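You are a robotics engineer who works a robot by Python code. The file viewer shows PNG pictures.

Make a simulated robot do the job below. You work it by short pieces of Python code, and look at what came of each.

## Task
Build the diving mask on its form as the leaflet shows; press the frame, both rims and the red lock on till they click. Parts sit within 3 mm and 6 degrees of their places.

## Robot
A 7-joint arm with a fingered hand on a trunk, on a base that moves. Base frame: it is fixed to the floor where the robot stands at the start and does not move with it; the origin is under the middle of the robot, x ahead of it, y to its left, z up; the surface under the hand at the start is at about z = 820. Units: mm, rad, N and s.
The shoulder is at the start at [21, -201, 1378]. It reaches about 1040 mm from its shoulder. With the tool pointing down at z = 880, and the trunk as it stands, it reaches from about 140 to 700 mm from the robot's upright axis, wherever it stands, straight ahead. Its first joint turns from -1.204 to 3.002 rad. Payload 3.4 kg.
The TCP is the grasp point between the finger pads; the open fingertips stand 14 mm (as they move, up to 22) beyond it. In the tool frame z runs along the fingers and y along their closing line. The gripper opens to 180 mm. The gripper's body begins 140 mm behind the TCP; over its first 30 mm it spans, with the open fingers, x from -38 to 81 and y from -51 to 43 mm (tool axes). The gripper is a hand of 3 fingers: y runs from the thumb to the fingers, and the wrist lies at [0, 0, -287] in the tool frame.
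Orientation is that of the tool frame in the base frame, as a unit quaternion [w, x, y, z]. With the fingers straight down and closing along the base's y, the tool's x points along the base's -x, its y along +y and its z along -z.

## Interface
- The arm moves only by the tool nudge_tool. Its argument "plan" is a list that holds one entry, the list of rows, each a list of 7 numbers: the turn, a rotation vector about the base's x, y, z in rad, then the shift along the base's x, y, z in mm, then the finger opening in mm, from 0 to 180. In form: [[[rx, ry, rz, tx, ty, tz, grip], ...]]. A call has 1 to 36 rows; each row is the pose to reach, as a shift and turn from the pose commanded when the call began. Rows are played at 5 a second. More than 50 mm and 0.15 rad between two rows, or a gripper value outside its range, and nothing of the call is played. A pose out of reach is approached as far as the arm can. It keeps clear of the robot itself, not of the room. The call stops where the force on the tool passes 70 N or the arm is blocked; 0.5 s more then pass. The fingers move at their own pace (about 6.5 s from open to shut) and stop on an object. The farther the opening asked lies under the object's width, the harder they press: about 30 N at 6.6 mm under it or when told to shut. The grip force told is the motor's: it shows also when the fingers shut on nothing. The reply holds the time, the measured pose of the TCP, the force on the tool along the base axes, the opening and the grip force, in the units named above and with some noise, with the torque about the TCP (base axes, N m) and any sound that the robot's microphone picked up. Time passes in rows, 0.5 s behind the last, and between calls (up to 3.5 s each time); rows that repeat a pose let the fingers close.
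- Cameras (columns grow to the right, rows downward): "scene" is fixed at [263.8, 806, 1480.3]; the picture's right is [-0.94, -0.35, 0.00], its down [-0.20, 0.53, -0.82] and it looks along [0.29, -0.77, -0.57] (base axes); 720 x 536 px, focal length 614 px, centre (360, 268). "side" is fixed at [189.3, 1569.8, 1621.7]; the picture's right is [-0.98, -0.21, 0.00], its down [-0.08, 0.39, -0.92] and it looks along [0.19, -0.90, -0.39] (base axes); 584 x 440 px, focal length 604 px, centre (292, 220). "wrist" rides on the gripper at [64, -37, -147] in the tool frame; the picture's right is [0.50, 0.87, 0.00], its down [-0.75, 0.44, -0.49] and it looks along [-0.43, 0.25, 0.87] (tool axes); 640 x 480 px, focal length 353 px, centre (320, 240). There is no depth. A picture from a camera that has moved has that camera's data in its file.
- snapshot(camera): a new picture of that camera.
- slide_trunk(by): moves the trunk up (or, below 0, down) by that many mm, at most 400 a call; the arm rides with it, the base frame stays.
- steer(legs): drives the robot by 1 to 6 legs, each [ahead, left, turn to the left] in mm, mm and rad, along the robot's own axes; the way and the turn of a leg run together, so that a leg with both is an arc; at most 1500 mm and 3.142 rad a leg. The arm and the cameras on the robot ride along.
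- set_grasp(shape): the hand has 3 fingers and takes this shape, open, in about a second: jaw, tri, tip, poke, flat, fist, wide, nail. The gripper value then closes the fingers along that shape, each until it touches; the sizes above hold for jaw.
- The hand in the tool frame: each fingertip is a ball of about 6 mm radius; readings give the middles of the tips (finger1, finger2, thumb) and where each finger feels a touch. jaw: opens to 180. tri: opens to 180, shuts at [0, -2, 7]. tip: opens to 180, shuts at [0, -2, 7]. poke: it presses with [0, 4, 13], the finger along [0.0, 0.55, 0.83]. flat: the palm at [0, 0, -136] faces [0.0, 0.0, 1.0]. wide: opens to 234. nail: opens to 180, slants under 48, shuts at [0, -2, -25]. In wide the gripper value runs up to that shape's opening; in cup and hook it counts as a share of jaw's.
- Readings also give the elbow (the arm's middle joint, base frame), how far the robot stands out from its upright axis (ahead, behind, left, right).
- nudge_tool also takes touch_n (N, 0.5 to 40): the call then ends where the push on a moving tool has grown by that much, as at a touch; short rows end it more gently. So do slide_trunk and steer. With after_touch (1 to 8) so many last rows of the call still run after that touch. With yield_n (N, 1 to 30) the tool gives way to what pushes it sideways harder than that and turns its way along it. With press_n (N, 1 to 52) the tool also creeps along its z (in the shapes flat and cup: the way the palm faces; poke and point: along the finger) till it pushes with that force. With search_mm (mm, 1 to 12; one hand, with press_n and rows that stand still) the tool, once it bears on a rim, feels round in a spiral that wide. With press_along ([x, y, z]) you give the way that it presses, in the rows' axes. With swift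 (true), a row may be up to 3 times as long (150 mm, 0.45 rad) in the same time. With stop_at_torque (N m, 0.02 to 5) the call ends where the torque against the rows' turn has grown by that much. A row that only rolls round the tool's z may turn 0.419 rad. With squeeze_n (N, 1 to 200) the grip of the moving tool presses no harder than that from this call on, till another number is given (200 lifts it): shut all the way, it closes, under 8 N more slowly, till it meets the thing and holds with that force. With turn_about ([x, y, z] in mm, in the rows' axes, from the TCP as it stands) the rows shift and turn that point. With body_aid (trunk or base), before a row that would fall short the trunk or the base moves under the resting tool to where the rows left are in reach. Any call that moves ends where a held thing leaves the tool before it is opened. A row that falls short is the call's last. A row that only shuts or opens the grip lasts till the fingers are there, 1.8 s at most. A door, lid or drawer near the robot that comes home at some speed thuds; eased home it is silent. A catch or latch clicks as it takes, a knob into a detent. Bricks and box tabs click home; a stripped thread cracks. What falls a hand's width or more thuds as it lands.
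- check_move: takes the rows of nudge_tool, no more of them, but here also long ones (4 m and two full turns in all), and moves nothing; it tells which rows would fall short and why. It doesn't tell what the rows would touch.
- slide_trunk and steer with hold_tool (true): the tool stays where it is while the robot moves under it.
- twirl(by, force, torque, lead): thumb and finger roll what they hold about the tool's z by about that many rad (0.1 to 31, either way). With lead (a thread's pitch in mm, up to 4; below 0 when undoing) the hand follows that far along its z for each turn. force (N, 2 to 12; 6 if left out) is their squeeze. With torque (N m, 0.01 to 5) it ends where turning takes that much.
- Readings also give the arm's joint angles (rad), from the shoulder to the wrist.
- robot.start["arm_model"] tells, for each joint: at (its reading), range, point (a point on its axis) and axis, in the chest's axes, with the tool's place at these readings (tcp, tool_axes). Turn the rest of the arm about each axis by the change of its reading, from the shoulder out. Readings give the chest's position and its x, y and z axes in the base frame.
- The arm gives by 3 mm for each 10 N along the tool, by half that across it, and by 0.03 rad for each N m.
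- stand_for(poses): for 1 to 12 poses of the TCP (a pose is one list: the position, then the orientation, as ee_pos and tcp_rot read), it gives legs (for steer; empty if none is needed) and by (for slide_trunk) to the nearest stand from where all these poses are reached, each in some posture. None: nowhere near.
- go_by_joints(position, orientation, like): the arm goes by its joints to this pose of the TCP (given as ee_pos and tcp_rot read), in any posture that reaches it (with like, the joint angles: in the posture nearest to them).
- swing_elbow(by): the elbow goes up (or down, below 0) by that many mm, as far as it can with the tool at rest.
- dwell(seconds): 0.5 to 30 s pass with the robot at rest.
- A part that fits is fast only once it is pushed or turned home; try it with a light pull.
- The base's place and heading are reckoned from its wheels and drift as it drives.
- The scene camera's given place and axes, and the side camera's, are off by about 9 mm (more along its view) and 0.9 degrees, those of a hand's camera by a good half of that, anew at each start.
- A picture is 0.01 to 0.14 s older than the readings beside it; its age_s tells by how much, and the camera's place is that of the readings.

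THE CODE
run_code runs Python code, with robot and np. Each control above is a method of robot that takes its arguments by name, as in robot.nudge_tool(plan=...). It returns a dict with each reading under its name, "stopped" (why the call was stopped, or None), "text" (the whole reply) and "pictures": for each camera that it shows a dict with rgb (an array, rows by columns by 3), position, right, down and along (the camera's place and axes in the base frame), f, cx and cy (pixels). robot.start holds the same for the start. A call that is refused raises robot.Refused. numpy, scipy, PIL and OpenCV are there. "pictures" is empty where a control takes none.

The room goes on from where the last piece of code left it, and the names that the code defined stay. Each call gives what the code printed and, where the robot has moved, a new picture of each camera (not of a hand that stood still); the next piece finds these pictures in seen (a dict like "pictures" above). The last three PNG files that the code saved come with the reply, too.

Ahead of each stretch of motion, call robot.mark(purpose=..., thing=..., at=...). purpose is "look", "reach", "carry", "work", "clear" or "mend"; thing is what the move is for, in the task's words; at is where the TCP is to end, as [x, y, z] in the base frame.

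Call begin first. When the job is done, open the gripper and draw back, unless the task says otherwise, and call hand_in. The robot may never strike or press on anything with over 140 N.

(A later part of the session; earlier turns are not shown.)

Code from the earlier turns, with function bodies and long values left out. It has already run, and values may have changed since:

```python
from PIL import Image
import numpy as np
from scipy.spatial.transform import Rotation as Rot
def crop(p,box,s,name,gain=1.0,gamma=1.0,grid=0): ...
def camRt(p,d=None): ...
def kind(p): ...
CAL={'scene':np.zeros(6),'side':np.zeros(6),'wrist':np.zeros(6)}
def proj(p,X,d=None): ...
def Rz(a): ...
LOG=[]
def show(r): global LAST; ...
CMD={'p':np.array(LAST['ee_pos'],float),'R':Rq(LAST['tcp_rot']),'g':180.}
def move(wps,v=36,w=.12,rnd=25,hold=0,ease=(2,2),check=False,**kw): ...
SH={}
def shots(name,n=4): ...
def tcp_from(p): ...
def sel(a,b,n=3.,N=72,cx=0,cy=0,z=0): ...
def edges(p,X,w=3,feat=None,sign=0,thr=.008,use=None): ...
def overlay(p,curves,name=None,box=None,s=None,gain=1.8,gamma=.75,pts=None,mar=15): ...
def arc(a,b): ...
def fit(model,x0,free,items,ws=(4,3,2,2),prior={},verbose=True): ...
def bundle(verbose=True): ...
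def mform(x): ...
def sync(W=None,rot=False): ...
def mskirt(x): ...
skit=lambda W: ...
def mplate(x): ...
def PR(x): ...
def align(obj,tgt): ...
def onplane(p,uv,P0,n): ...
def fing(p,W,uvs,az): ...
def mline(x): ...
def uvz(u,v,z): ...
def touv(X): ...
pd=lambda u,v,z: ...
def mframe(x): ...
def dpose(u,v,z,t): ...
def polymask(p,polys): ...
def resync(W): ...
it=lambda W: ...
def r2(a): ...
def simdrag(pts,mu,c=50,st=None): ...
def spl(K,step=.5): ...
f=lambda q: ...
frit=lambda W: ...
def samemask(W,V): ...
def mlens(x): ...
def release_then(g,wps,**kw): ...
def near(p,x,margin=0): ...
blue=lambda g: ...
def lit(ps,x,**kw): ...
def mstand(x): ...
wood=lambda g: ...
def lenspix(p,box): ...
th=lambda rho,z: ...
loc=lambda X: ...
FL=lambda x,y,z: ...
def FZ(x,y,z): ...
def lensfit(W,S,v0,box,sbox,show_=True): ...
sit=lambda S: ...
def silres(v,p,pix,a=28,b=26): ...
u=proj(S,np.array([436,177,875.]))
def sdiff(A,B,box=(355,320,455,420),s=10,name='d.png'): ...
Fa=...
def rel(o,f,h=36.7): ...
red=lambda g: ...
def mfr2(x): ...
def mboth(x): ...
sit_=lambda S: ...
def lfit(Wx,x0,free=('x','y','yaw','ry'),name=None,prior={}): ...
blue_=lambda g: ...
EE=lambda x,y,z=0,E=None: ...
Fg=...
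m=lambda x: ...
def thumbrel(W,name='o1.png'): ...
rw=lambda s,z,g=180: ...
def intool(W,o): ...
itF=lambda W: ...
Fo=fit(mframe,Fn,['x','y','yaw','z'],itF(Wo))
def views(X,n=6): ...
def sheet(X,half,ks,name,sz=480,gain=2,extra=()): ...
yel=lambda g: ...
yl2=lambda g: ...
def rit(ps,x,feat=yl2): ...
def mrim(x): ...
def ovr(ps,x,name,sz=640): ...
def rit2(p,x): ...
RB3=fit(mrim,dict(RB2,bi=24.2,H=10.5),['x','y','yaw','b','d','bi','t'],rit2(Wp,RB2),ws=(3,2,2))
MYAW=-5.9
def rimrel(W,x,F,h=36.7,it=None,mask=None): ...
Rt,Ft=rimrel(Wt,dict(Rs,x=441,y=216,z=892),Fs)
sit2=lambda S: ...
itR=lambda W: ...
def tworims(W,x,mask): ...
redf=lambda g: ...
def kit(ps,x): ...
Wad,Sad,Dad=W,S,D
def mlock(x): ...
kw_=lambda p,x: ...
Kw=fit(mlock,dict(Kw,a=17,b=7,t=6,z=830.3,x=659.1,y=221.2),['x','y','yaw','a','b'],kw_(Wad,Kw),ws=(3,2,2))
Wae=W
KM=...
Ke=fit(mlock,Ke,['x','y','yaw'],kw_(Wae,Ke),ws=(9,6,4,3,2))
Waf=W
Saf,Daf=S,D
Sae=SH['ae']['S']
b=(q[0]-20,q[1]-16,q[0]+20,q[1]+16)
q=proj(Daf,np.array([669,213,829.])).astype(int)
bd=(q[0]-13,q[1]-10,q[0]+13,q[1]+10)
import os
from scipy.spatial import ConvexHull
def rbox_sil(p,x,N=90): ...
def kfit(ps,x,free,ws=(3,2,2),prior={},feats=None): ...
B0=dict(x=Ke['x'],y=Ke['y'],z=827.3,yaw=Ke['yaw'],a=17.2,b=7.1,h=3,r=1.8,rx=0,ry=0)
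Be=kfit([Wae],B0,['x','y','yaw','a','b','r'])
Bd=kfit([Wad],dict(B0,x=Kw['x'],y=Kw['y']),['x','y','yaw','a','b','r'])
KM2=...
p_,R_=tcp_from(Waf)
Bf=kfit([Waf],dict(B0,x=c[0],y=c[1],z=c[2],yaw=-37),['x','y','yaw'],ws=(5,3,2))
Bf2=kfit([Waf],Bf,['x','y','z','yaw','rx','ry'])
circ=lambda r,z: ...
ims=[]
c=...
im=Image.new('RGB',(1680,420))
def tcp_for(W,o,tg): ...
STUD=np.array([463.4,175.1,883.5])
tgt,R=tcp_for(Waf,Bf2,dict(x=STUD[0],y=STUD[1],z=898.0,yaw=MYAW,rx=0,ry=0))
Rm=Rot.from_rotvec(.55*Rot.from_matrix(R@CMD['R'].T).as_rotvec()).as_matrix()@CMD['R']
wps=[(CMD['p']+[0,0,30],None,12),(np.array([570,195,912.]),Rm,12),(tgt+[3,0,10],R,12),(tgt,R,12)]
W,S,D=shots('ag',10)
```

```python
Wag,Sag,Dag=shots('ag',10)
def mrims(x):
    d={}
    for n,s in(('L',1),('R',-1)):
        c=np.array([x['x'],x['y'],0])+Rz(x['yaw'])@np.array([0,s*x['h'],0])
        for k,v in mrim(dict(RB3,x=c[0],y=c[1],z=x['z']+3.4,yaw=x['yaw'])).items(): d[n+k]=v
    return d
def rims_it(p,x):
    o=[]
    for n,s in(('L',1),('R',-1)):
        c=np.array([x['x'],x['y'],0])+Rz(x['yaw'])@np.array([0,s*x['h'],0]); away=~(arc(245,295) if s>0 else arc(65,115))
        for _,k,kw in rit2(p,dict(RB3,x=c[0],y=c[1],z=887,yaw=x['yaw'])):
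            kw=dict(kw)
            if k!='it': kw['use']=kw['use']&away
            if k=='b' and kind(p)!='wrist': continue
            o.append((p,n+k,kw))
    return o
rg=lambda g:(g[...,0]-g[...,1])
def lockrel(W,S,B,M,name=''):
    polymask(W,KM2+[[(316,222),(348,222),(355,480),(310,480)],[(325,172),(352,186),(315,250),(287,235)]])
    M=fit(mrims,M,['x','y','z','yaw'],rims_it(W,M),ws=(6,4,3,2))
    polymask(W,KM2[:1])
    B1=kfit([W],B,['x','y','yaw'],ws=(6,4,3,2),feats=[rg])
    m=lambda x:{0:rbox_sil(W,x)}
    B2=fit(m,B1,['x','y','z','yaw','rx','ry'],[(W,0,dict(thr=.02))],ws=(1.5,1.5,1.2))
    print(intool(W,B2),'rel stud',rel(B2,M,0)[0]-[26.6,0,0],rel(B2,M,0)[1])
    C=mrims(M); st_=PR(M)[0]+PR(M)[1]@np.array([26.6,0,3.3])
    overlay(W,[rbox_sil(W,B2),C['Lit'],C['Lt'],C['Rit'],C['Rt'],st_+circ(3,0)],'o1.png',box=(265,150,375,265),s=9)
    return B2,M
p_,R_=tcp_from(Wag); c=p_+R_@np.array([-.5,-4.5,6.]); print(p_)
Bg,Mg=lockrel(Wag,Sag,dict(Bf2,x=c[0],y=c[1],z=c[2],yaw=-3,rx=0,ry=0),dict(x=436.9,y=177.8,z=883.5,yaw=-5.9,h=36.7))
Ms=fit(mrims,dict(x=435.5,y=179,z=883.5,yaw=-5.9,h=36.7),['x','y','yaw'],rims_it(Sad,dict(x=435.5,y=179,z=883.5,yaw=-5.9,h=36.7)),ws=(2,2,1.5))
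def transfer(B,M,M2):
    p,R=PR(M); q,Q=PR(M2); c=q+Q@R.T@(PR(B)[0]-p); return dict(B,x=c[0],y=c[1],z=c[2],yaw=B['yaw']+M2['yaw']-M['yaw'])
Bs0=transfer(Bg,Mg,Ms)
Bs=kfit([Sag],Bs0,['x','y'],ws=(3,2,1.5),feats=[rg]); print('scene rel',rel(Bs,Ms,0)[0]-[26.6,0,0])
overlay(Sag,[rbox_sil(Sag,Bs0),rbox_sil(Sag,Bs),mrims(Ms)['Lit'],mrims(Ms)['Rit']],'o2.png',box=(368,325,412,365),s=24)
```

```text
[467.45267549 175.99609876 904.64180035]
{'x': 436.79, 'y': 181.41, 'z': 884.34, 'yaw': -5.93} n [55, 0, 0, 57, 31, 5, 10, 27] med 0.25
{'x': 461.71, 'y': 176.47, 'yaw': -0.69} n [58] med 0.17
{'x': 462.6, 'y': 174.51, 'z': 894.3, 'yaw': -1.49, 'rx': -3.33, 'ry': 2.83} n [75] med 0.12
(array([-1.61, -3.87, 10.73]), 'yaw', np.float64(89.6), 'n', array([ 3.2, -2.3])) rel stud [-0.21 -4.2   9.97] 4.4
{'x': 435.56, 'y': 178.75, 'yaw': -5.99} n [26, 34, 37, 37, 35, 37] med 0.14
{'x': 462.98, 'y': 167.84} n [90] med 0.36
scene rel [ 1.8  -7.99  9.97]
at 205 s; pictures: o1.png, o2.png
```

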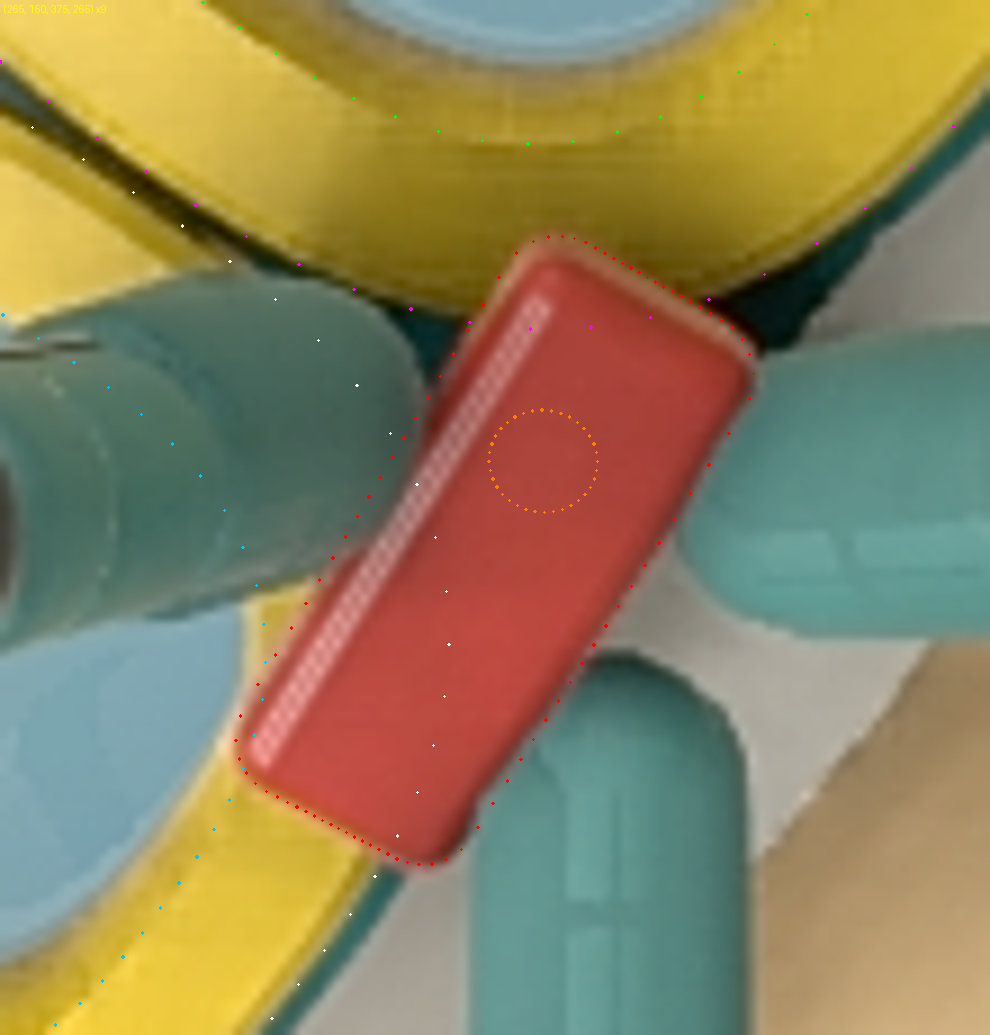

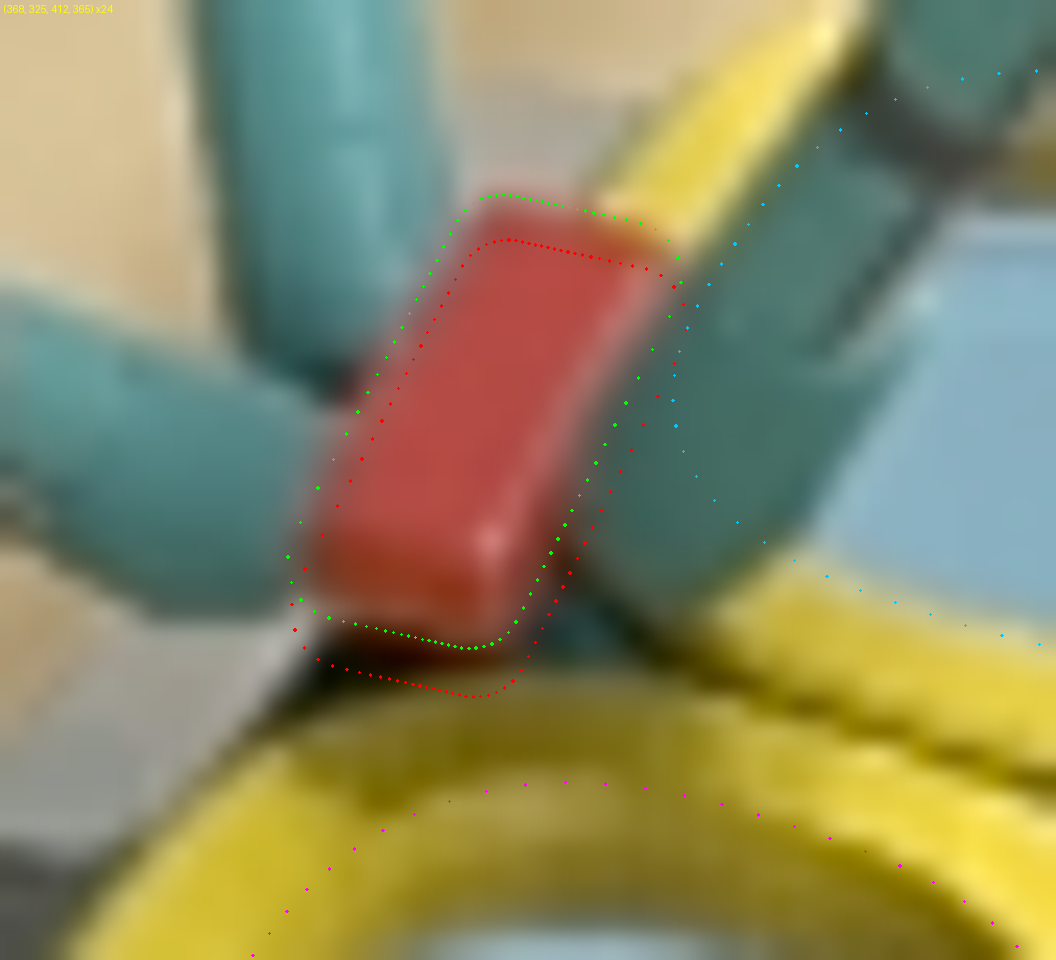

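```python
def jfit(W,S,M,x0,free=('x','y','z','yaw','rx','ry'),prior={},nm=('o1.png','o2.png')):
    Z=dict(x=-26.6,y=0,z=0,yaw=0)
    m=lambda x:{'w':rbox_sil(W,transfer(x,Z,M)),'s':rbox_sil(S,transfer(x,Z,Ms),N=40)}
    polymask(W,KM2[:1])
    # background colour decides the feature
    C=m(x0)['w']; uv=proj(W,C); cen=uv.mean(0); T=np.gradient(uv,axis=0); T/=np.linalg.norm(T,axis=1,keepdims=True); o=(uv+4*np.c_[-T[:,1],T[:,0]]).astype(int)
    bg=W['rgb'][o[:,1],o[:,0]].astype(float); dark=bg[:,0]<.72*bg[:,1]; yb=bg[:,2]<.6*bg[:,1]
    its=[(W,'w',dict(use=dark,feat=red,sign=-1,thr=.02)),(W,'w',dict(use=yb,feat=lambda g:g[...,2]-g[...,1],sign=-1,thr=.015)),(W,'w',dict(use=~dark&~yb,feat=lambda g:g[...,1],sign=1,thr=.02)),(S,'s',dict(feat=rg,sign=-1,thr=.02))]
    x=fit(m,x0,list(free),its,ws=(3,2,2,1.5),prior=prior)
    C=m(x); st_=PR(M)[0]+PR(M)[1]@np.array([26.6,0,3.3]); c,R=PR(x); print('socket',(c+R@np.array([0,0,-7.3])).round(2),intool(W,transfer(x,Z,M)))
    overlay(W,[C['w'],st_+circ(3,0)],nm[0],box=(275,160,370,260),s=10); overlay(S,[C['s']],nm[1],box=(368,325,412,365),s=24)
    return x
J0=dict(Bg,x=-1.4,y=-1.3,z=16,yaw=4.4,rx=0,ry=0)
J1=jfit(Wag,Sag,Mg,J0,free=('x','y','z','yaw'))
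J2=jfit(Wag,Sag,Mg,J1)
```

```text
{'x': -0.93, 'y': -2.74, 'z': 14.39, 'yaw': 3.56} n [13, 35, 8, 37] med 0.32
socket [-0.93 -2.74  7.09] (array([-0.12, -4.87,  6.37]), 'yaw', np.float64(90.4), 'n', array([-0.2, -5.1]))
{'x': -1.11, 'y': -2.39, 'z': 15.38, 'yaw': 3.81, 'rx': 2.23, 'ry': -1.55} n [15, 36, 10, 38] med 0.2
socket [-0.91 -2.11  8.09] (array([ 0.23, -5.11,  5.4 ]), 'yaw', np.float64(90.2), 'n', array([-2.5, -6.5]))
at 205 s; pictures: o1.png, o2.png
```

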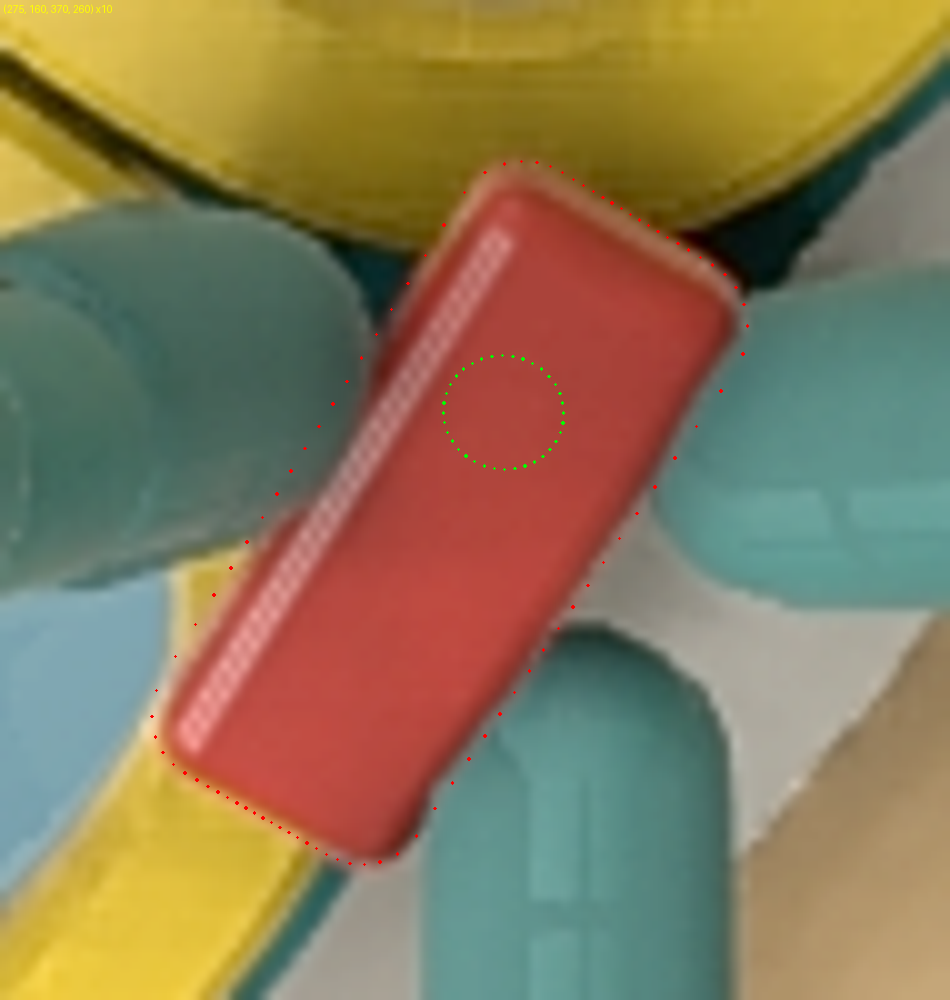

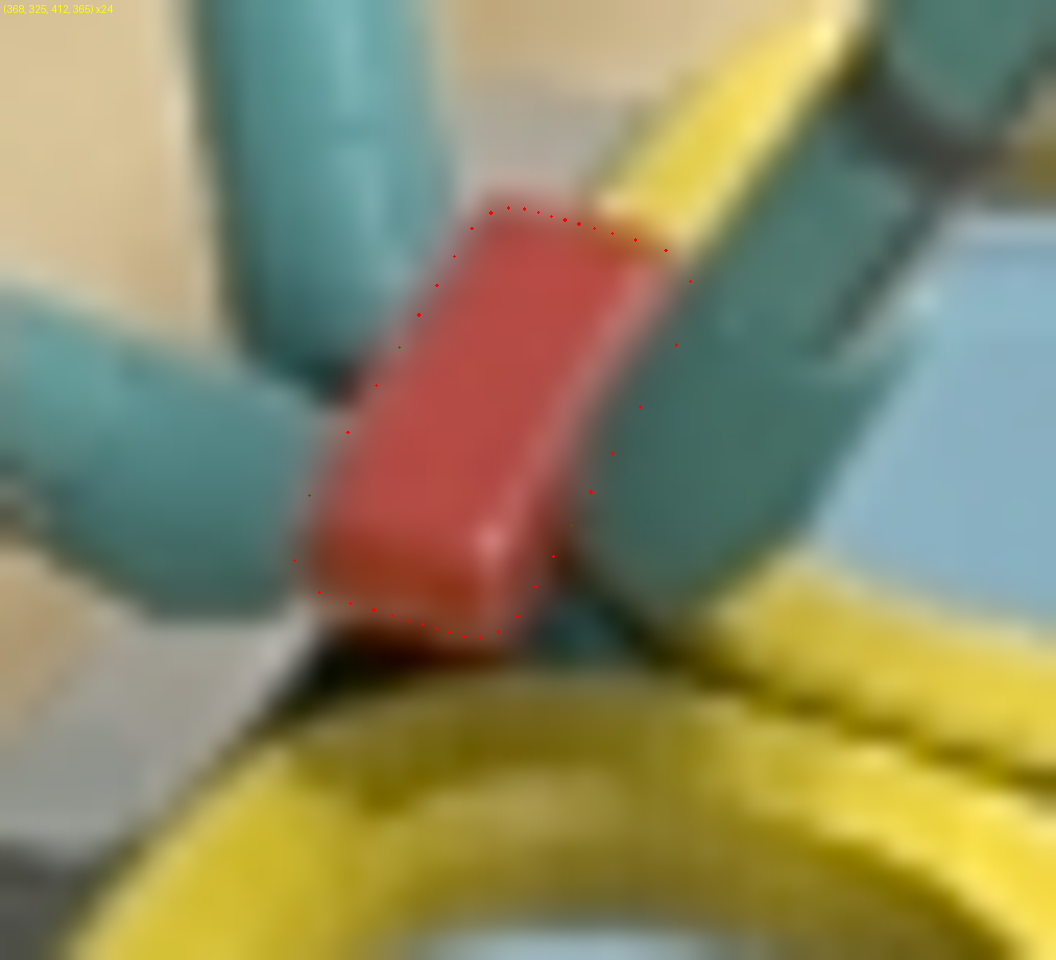

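```python
Z=dict(x=-26.6,y=0,z=0,yaw=0)
cur=transfer(dict(J2,x=-1.0,y=-2.3,z=15,yaw=3.7,rx=1.0,ry=-1.0),Z,Mg); des=transfer(dict(J2,x=0.1,y=0,z=10.6,yaw=0,rx=0,ry=1.5),Z,Mg)
p_,R_=tcp_from(Wag); t2,R2=tcp_for(Wag,cur,des)
dp=t2-p_; R=R2@R_.T@CMD['R']; print(dp)
move([(CMD['p']+dp+[0,0,2.8],R,12),(CMD['p']+dp,R,12)],v=2.6,rnd=1,ease=(0,1))
W,S,D=shots('ah',10); Wah,Sah=W,S
def maskfit(W,M,extra=()):
    polymask(W,KM2+[[(316,222),(348,222),(355,480),(310,480)],[(325,172),(352,186),(315,250),(287,235)]]+list(extra))
    return fit(mrims,M,['x','y','z','yaw'],rims_it(W,M),ws=(7,4,3,2))
Mh=maskfit(Wah,Mg)
J3=jfit(Wah,Sah,Mh,dict(J2,x=0,y=0,z=10.8,yaw=0,rx=0,ry=1.5),free=('x','y','z','yaw'))
J4=jfit(Wah,Sah,Mh,J3)
```

```text
[ 1.52126775  1.90962086 -4.63381417]
clock: 206.0
ee_pos: [469.2, 178.4, 901.7]
tcp_rot: [-0.04, 0.736, 0.674, -0.053]
wrist_force: [-0.7, -0.2, 0.1]
wrist_torque: [0.0, 0.0, -0.03]
finger_gap: 16.9
gripper_force: 4.2
shape: wide
fingertips: [[9.7, 7.0, 5.7], [-8.2, 7.2, 6.2], [0.0, -15.9, 7.6]]
touch: [[10.7, 3.3, 5.8], [-7.4, 1.6, 5.4], [-0.3, -11.5, 7.0]]
joint angles: [1.442, 0.464, -1.553, 1.616, -1.602, 1.592, -1.899]
joints allow a turn about the tool's z of: [4.887, -1.047]
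robot x, y, heading: [8.5, 186.1, 0.006]
err [-0.   0.7  2.2] [0.12 0.03 0.35]
{'x': 435.94, 'y': 181.83, 'z': 883.8, 'yaw': -5.86} n [55, 0, 0, 55, 33, 2, 3, 30] med 0.22
{'x': 0.11, 'y': -0.21, 'z': 11.1, 'yaw': 0.15} n [12, 37, 9, 35] med 0.25
socket [-0.08 -0.21  3.8 ] (array([ 0.11, -5.2 ,  5.61]), 'yaw', np.float64(90.7), 'n', array([-1.3, -6. ]))
{'x': 0.07, 'y': 0.05, 'z': 11.79, 'yaw': 0.24, 'rx': 1.52, 'ry': 2.41} n [13, 39, 9, 35] med 0.17
socket [-0.23  0.25  4.5 ] (array([ 0.36, -5.32,  4.92]), 'yaw', np.float64(90.6), 'n', array([-2.7, -5. ]))
at 206 s; pictures: scene, wrist, side, o1.png, o2.png
```

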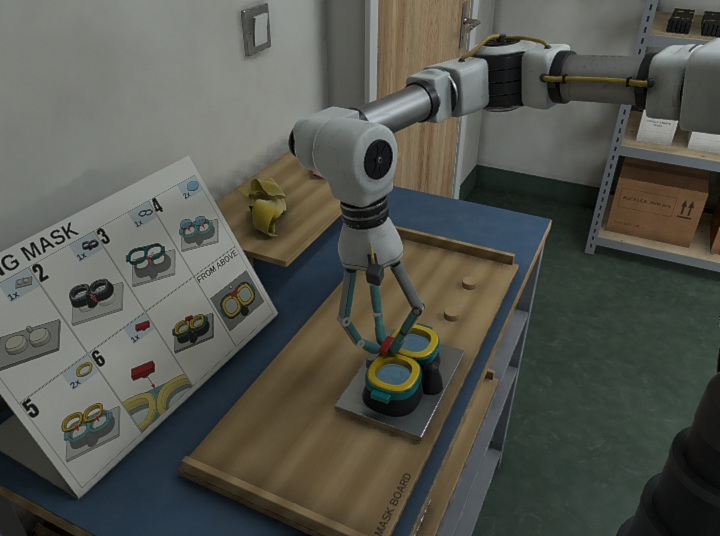

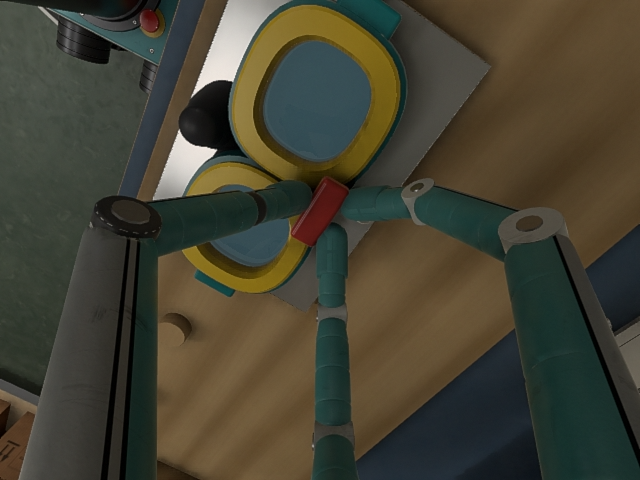

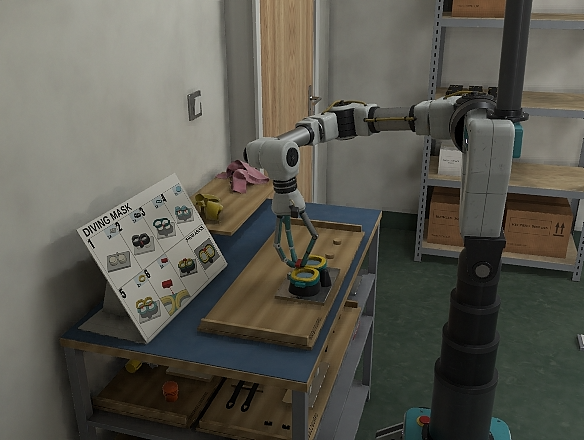

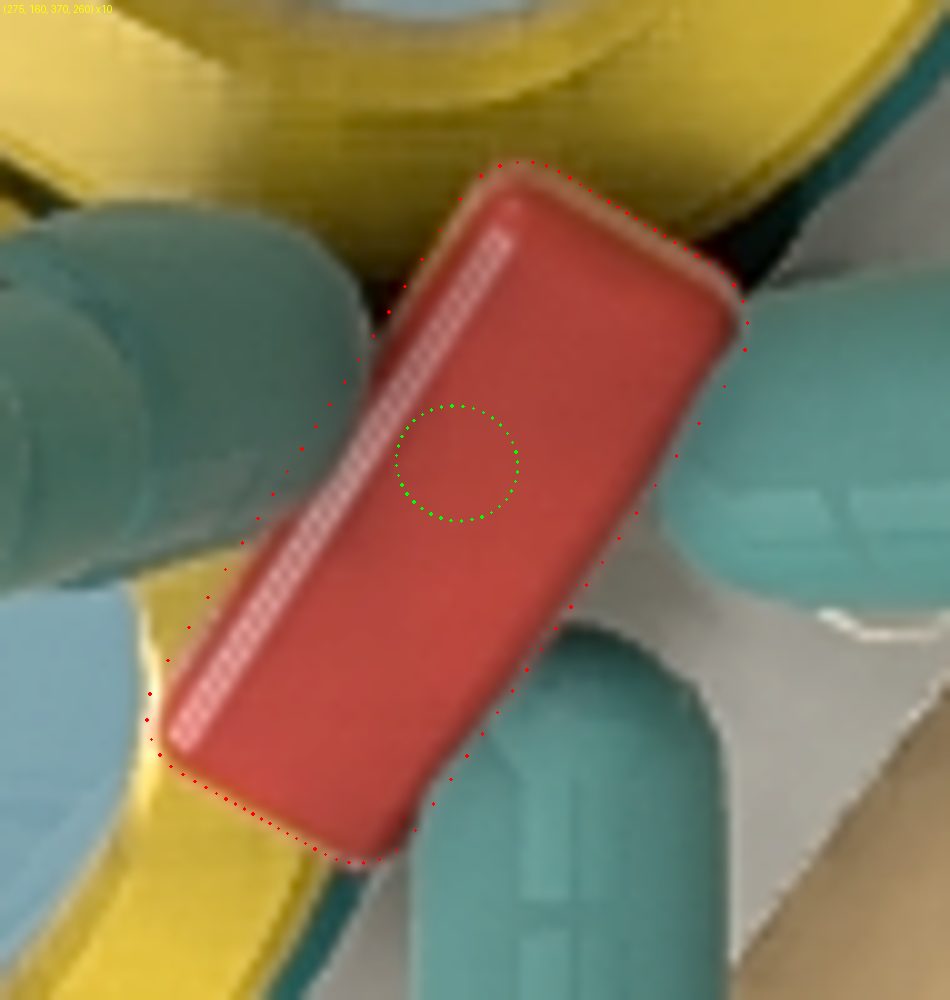

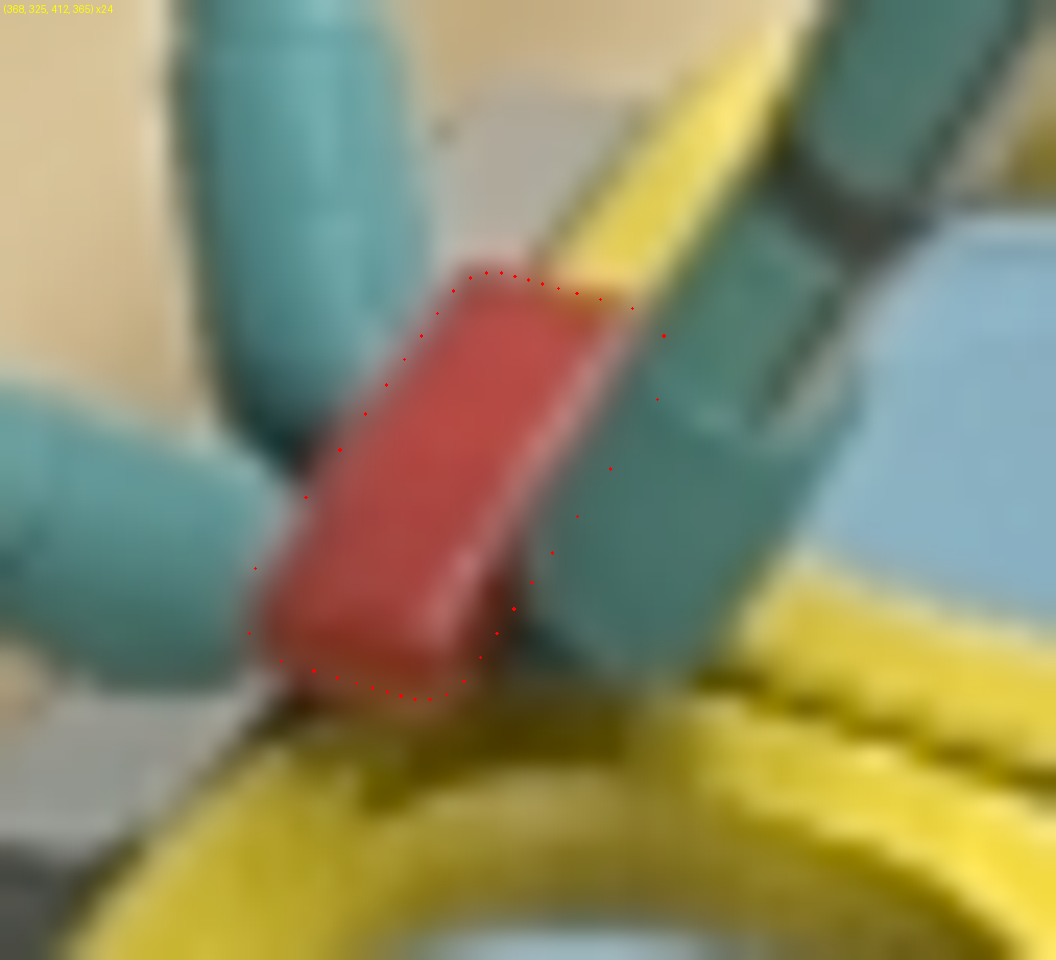

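```python
move([(CMD['p']+[0,0,-2.2],None,12)],v=1.2,ease=(0,0))
W,S,D=shots('ai',10); Wai,Sai=W,S
Mi=maskfit(Wai,Mh)
J5=jfit(Wai,Sai,Mi,dict(J3,z=9.5),free=('x','y','z','yaw'))
J6=jfit(Wai,Sai,Mi,J5)
```

```text
clock: 206.8
ee_pos: [470.0, 176.2, 899.5]
tcp_rot: [-0.04, 0.736, 0.674, -0.053]
wrist_force: [-0.7, 0.1, 2.2]
wrist_torque: [0.0, 0.01, -0.04]
finger_gap: 17.2
gripper_force: 3.7
shape: wide
fingertips: [[9.7, 7.0, 5.7], [-8.2, 7.2, 6.2], [0.0, -15.9, 7.6]]
touch: [[9.7, 1.6, 7.1], [-7.7, 2.4, 6.3], [1.4, -12.6, 8.3]]
joint angles: [1.438, 0.463, -1.555, 1.613, -1.606, 1.59, -1.902]
joints allow a turn about the tool's z of: [4.887, -1.047]
robot x, y, heading: [8.6, 186.1, 0.006]
err [ 0.8 -1.5  2.2] [0.12 0.03 0.35]
{'x': 436.32, 'y': 181.93, 'z': 885.17, 'yaw': -5.9} n [55, 0, 0, 55, 34, 2, 3, 26] med 0.23
{'x': 1.03, 'y': -0.31, 'z': 9.64, 'yaw': 0.6} n [11, 37, 10, 36] med 0.21
socket [ 0.84 -0.31  2.34] (array([ 0.07, -5.02,  5.36]), 'yaw', np.float64(90.3), 'n', array([-1.3, -6. ]))
{'x': 0.91, 'y': -0.12, 'z': 10.11, 'yaw': 0.88, 'rx': 1.23, 'ry': 0.9} n [10, 38, 11, 36] med 0.16
socket [0.8  0.04 2.82] (array([ 0.25, -5.2 ,  4.9 ]), 'yaw', np.float64(90.0), 'n', array([-2.6, -6.5]))
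at 207 s; pictures: scene, wrist, side, o1.png, o2.png
```

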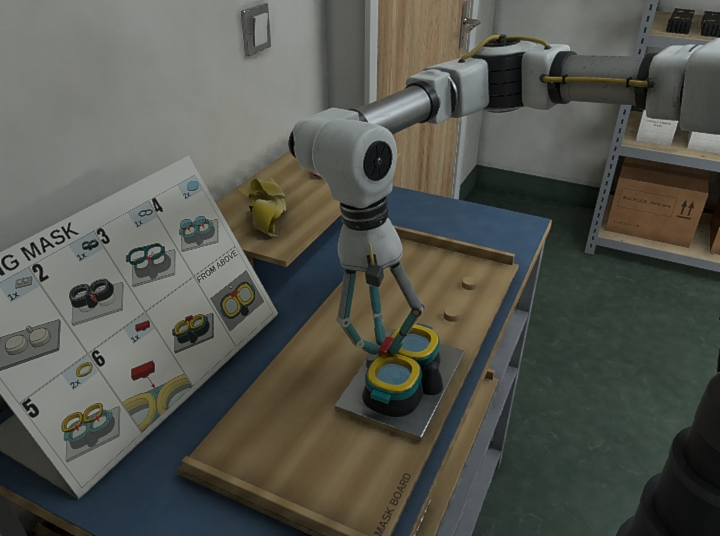

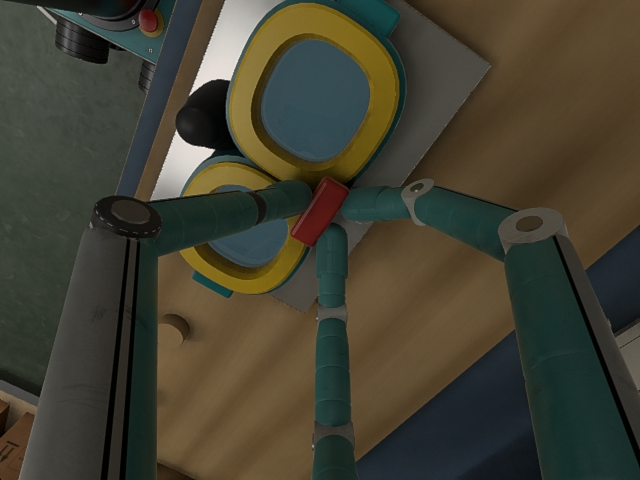

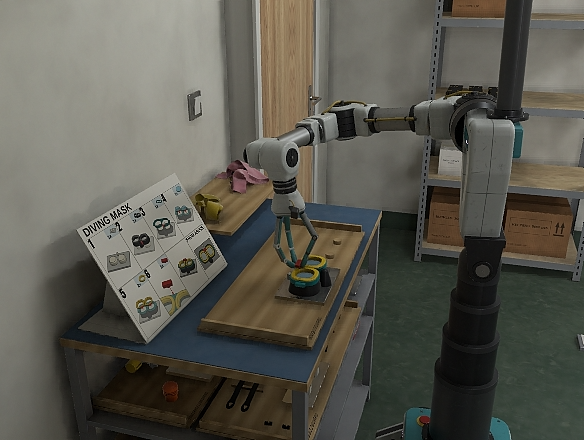

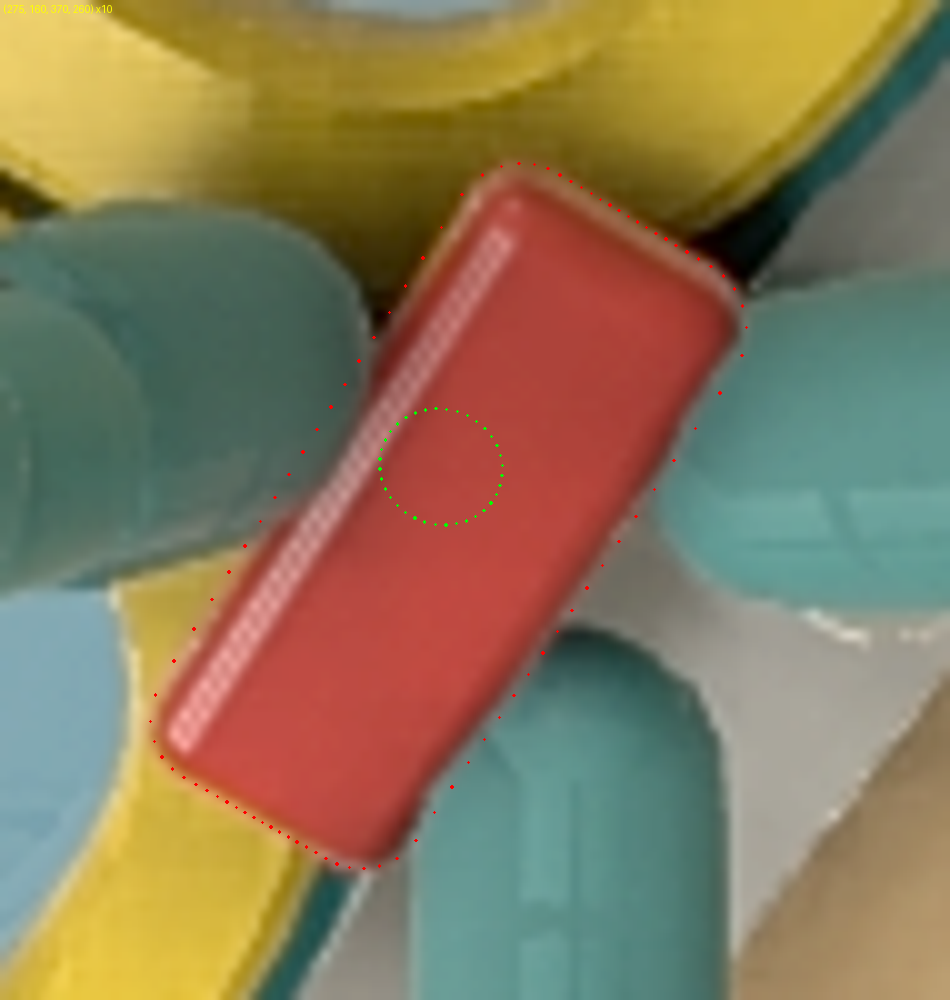

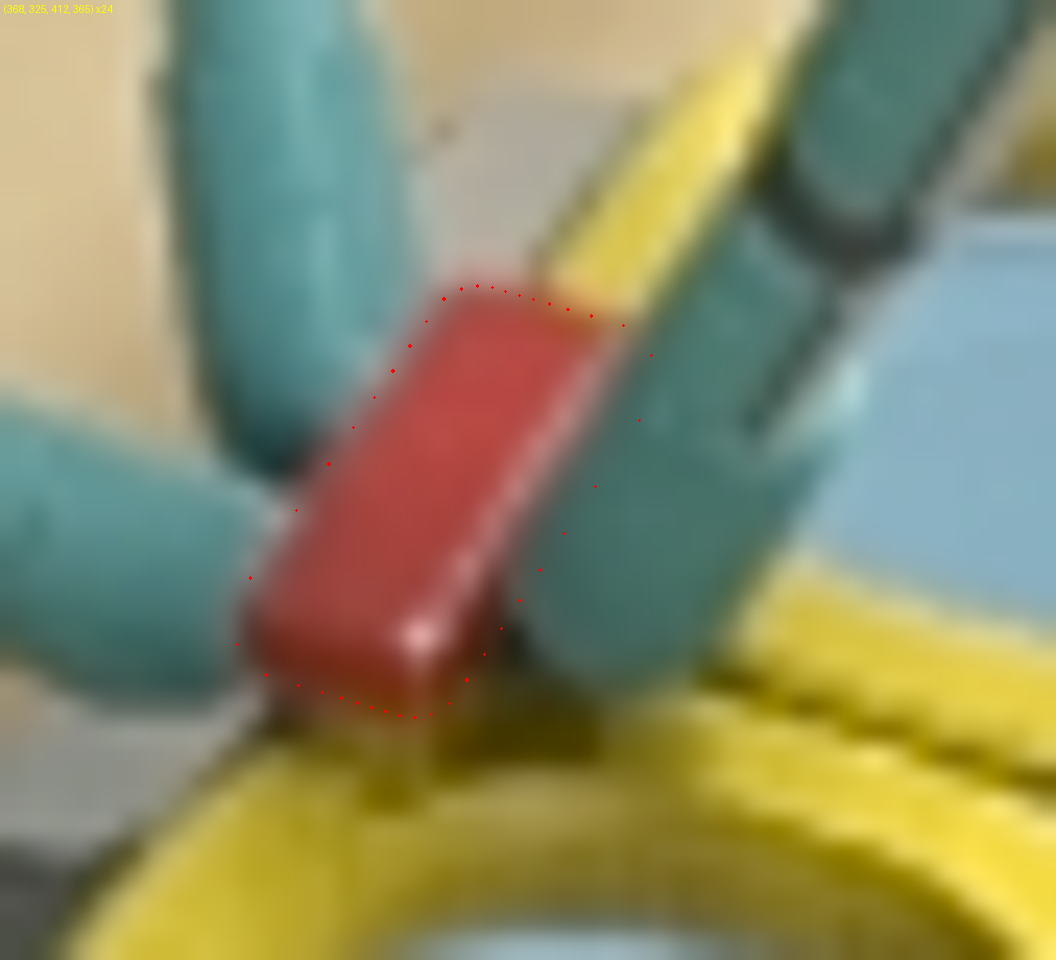

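```python
d=[-.7,.1,0]
rows=[[0,0,-.008,*d,12],[0,0,-.008,*d,12],[0,0,-.008,*d,29]]
r=robot.nudge_tool(plan=[rows]); show(r); CMD['p']=CMD['p']+d; CMD['g']=29; CMD['R']=Rz(np.degrees(-.008))@CMD['R']
W,S,D=shots('aj',10); Waj,Saj=W,S
KM2_=KM2; KM2=[KM[0],KM[2]]
Mj=maskfit(Waj,Mi,extra=[KM[1]])
J7=jfit(Waj,Saj,Mj,dict(J5,x=0,y=0,z=8.3,rx=0,ry=0),free=('x','y','z','yaw'))
J8=jfit(Waj,Saj,Mj,J7)
```

```text
clock: 208.5
ee_pos: [470.0, 177.3, 897.8]
tcp_rot: [-0.041, 0.738, 0.671, -0.053]
wrist_force: [-0.2, -0.5, 0.0]
mean force: [0.51, -0.19, 1.45]
wrist_torque: [-0.01, 0.02, 0.0]
finger_gap: 30.5
gripper_force: 0.1
shape: wide
fingertips: [[14.1, 10.1, 6.1], [-12.9, 9.7, 6.1], [-0.3, -23.6, 7.0]]
joint angles: [1.436, 0.464, -1.555, 1.616, -1.606, 1.587, -1.892]
joints allow a turn about the tool's z of: [4.887, -1.047]
robot x, y, heading: [8.5, 186.1, 0.006]
{'x': 437.33, 'y': 181.99, 'z': 884.37, 'yaw': -5.91} n [54, 0, 0, 55, 33, 2, 2, 32] med 0.23
{'x': 0.39, 'y': -0.67, 'z': 7.79, 'yaw': 1.2} n [14, 44, 18, 38] med 0.43
socket [ 0.39 -0.67  0.49] (array([-0.63, -4.43,  5.77]), 'yaw', np.float64(89.3), 'n', array([-1.4, -7.6]))
{'x': 0.31, 'y': -0.12, 'z': 9.35, 'yaw': 0.9, 'rx': 3.17, 'ry': -2.67} n [14, 45, 18, 40] med 0.24
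socket [0.65 0.29 2.07] (array([-0.12, -4.72,  4.21]), 'yaw', np.float64(89.7), 'n', array([-4.8, -9.9]))
at 209 s; pictures: scene, wrist, side, o1.png, o2.png
```

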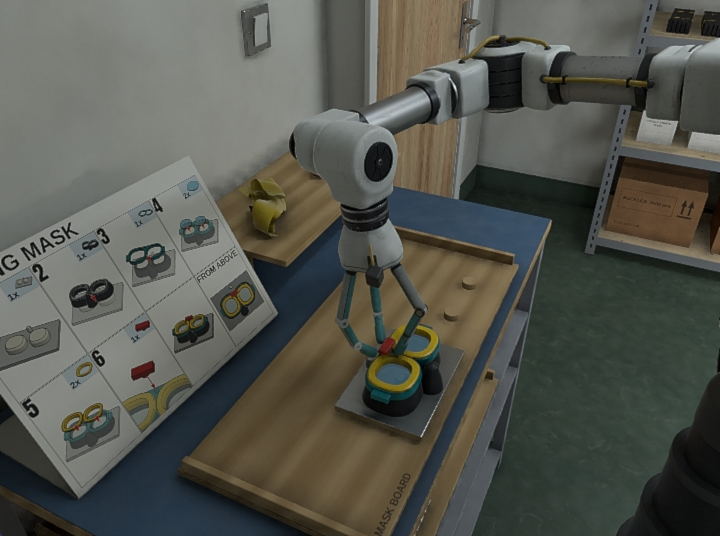

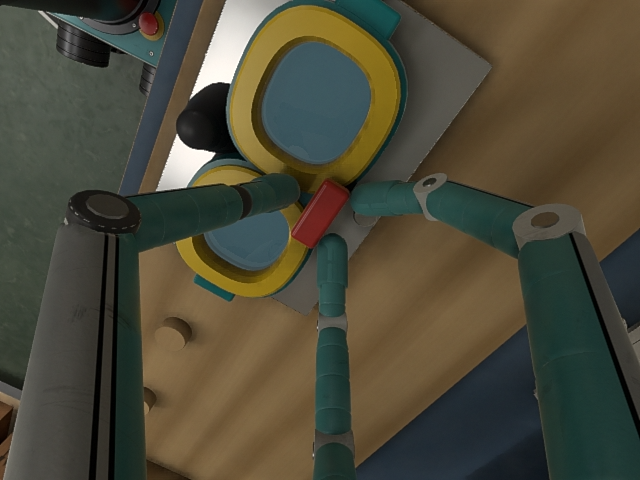

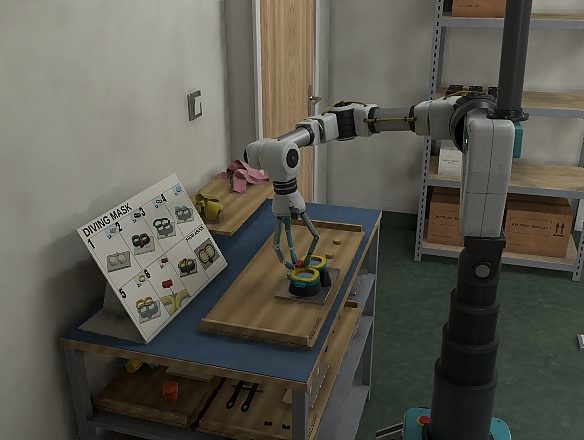

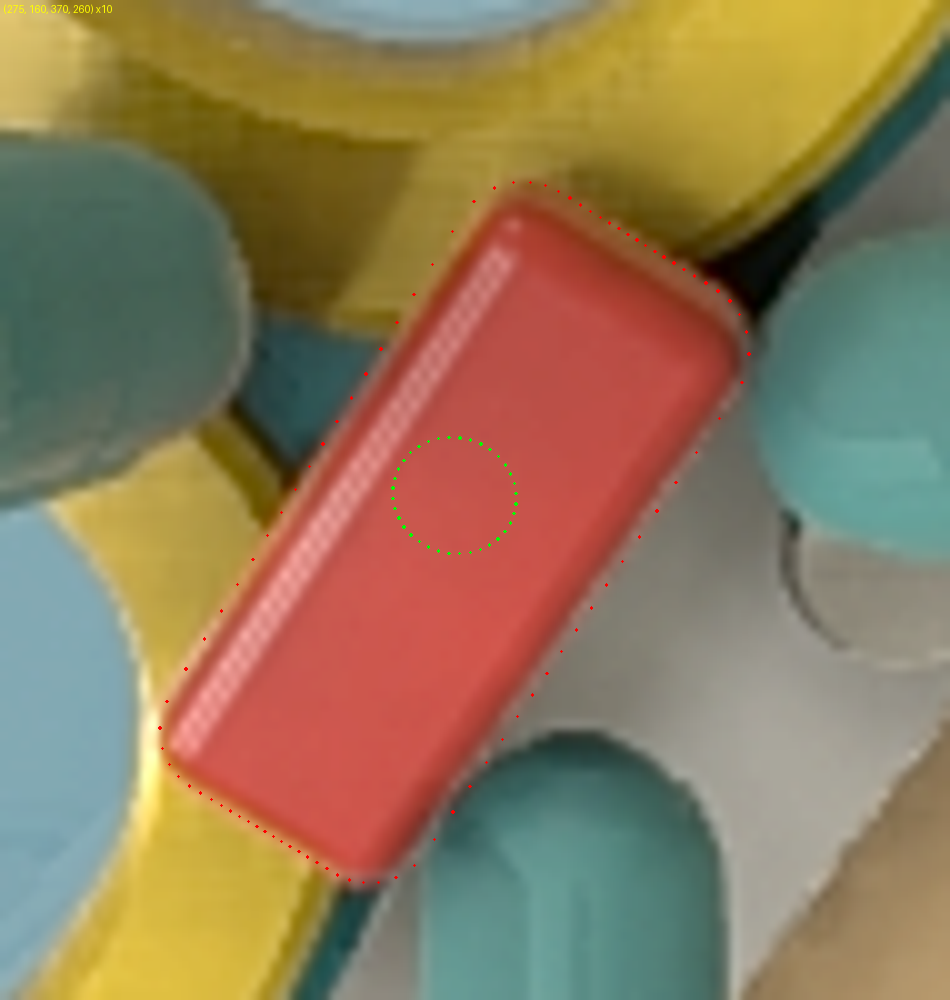

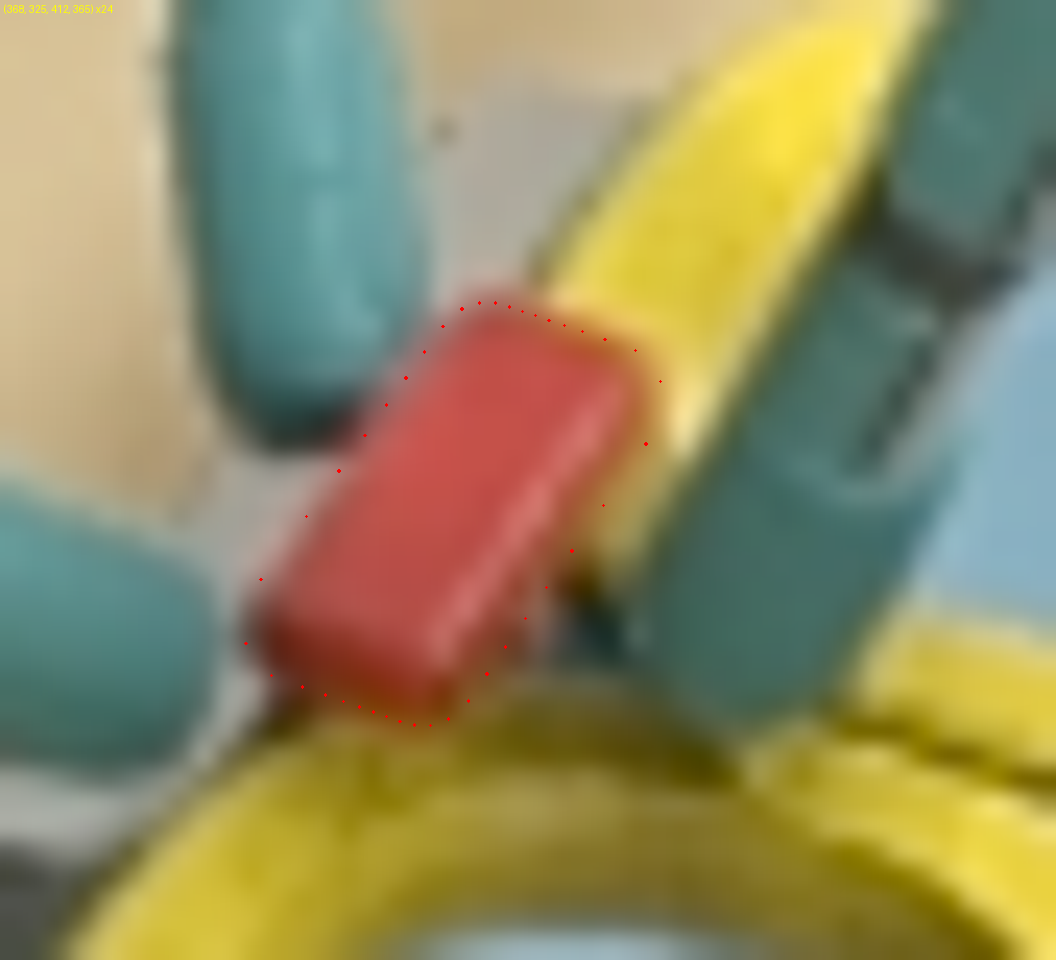

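```python
W,S,D=shots('pre_press',4)
Image.fromarray(W['rgb'].astype(np.uint8)).save('w.png')
crop(S,(343,290,463,400),7,'s.png')
print(tcp_from(W)[0], LAST['ee_pos'])
# history of tips with small gaps
for l in LOG:
    if l.get('finger_gap',99)<16: print(l.get('clock'),l.get('shape'),l['finger_gap'],l['fingertips'],l.get('wrist_force'), l.get('ee_pos'))
```

```text
[469.31610535 178.81499896 897.2631411 ] [470.0, 177.3, 897.8]
45.0 wide 10.6 [[3.9, 2.7, 4.8], [-4.3, 2.8, 4.9], [0.5, -6.3, 4.7]] [-0.2, -0.4, -0.2] [637.6, -88.0, 844.4]
at 209 s; pictures: w.png, s.png
```

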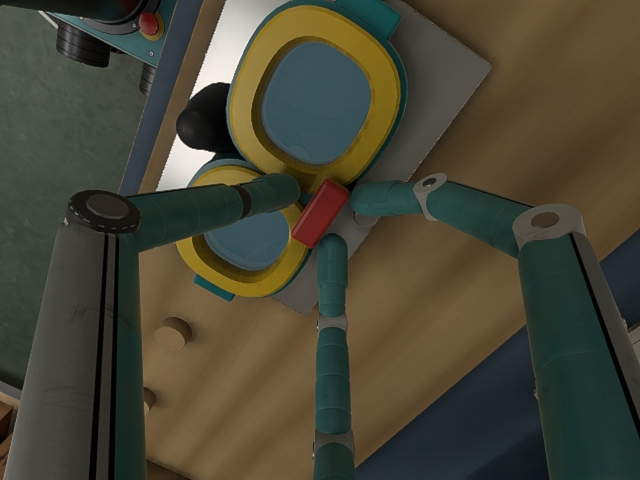

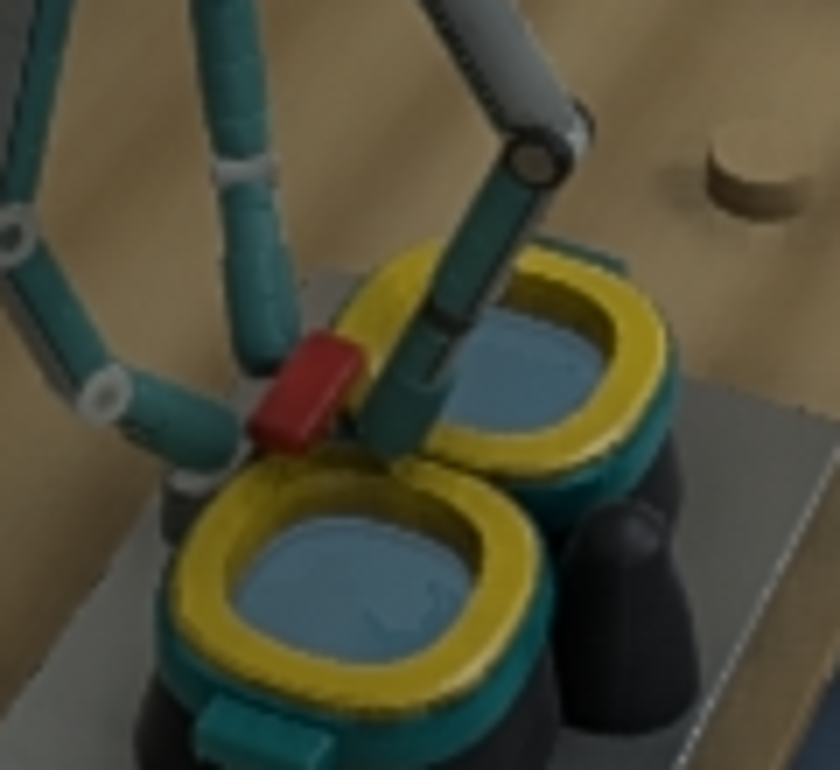

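```python
ex=[[(348,180),(420,175),(420,220),(348,220)],[(230,170),(302,168),(302,208),(230,225)]]
Mp=maskfit(W,Mj,extra=ex); print(Mp)
J8=jfit(W,S,Mp,J7,free=('x','y','z','yaw')); print(J8)
print(tcp_from(W))
```

```text
{'x': 437.33, 'y': 181.99, 'z': 884.37, 'yaw': -5.91} n [53, 0, 0, 55, 33, 2, 2, 32] med 0.22
{'x': 437.3264065315731, 'y': 181.98975635224485, 'z': 884.3696383131561, 'yaw': -5.912920113369071, 'h': 36.7}
{'x': 0.41, 'y': -0.67, 'z': 7.77, 'yaw': 1.22} n [14, 43, 19, 39] med 0.43
socket [ 0.41 -0.67  0.47] (array([-0.63, -4.42,  5.78]), 'yaw', np.float64(89.3), 'n', array([-1.4, -7.6]))
{'x': 0.40826552670039445, 'y': -0.6687289306791653, 'z': 7.765957631619766, 'yaw': 1.2245980023587397, 'a': 17.633926342313316, 'b': 7.298035128068662, 'h': 3, 'r': 3.236018266599433, 'rx': 0, 'ry': 0}
(array([469.31610535, 178.81499896, 897.2631411 ]), array([[ 0.09436101,  0.98642733, -0.13437683],
       [ 0.99521899, -0.09688446, -0.01235014],
       [-0.02520158, -0.13256908, -0.99085334]]))
at 209 s; pictures: o1.png, o2.png
```

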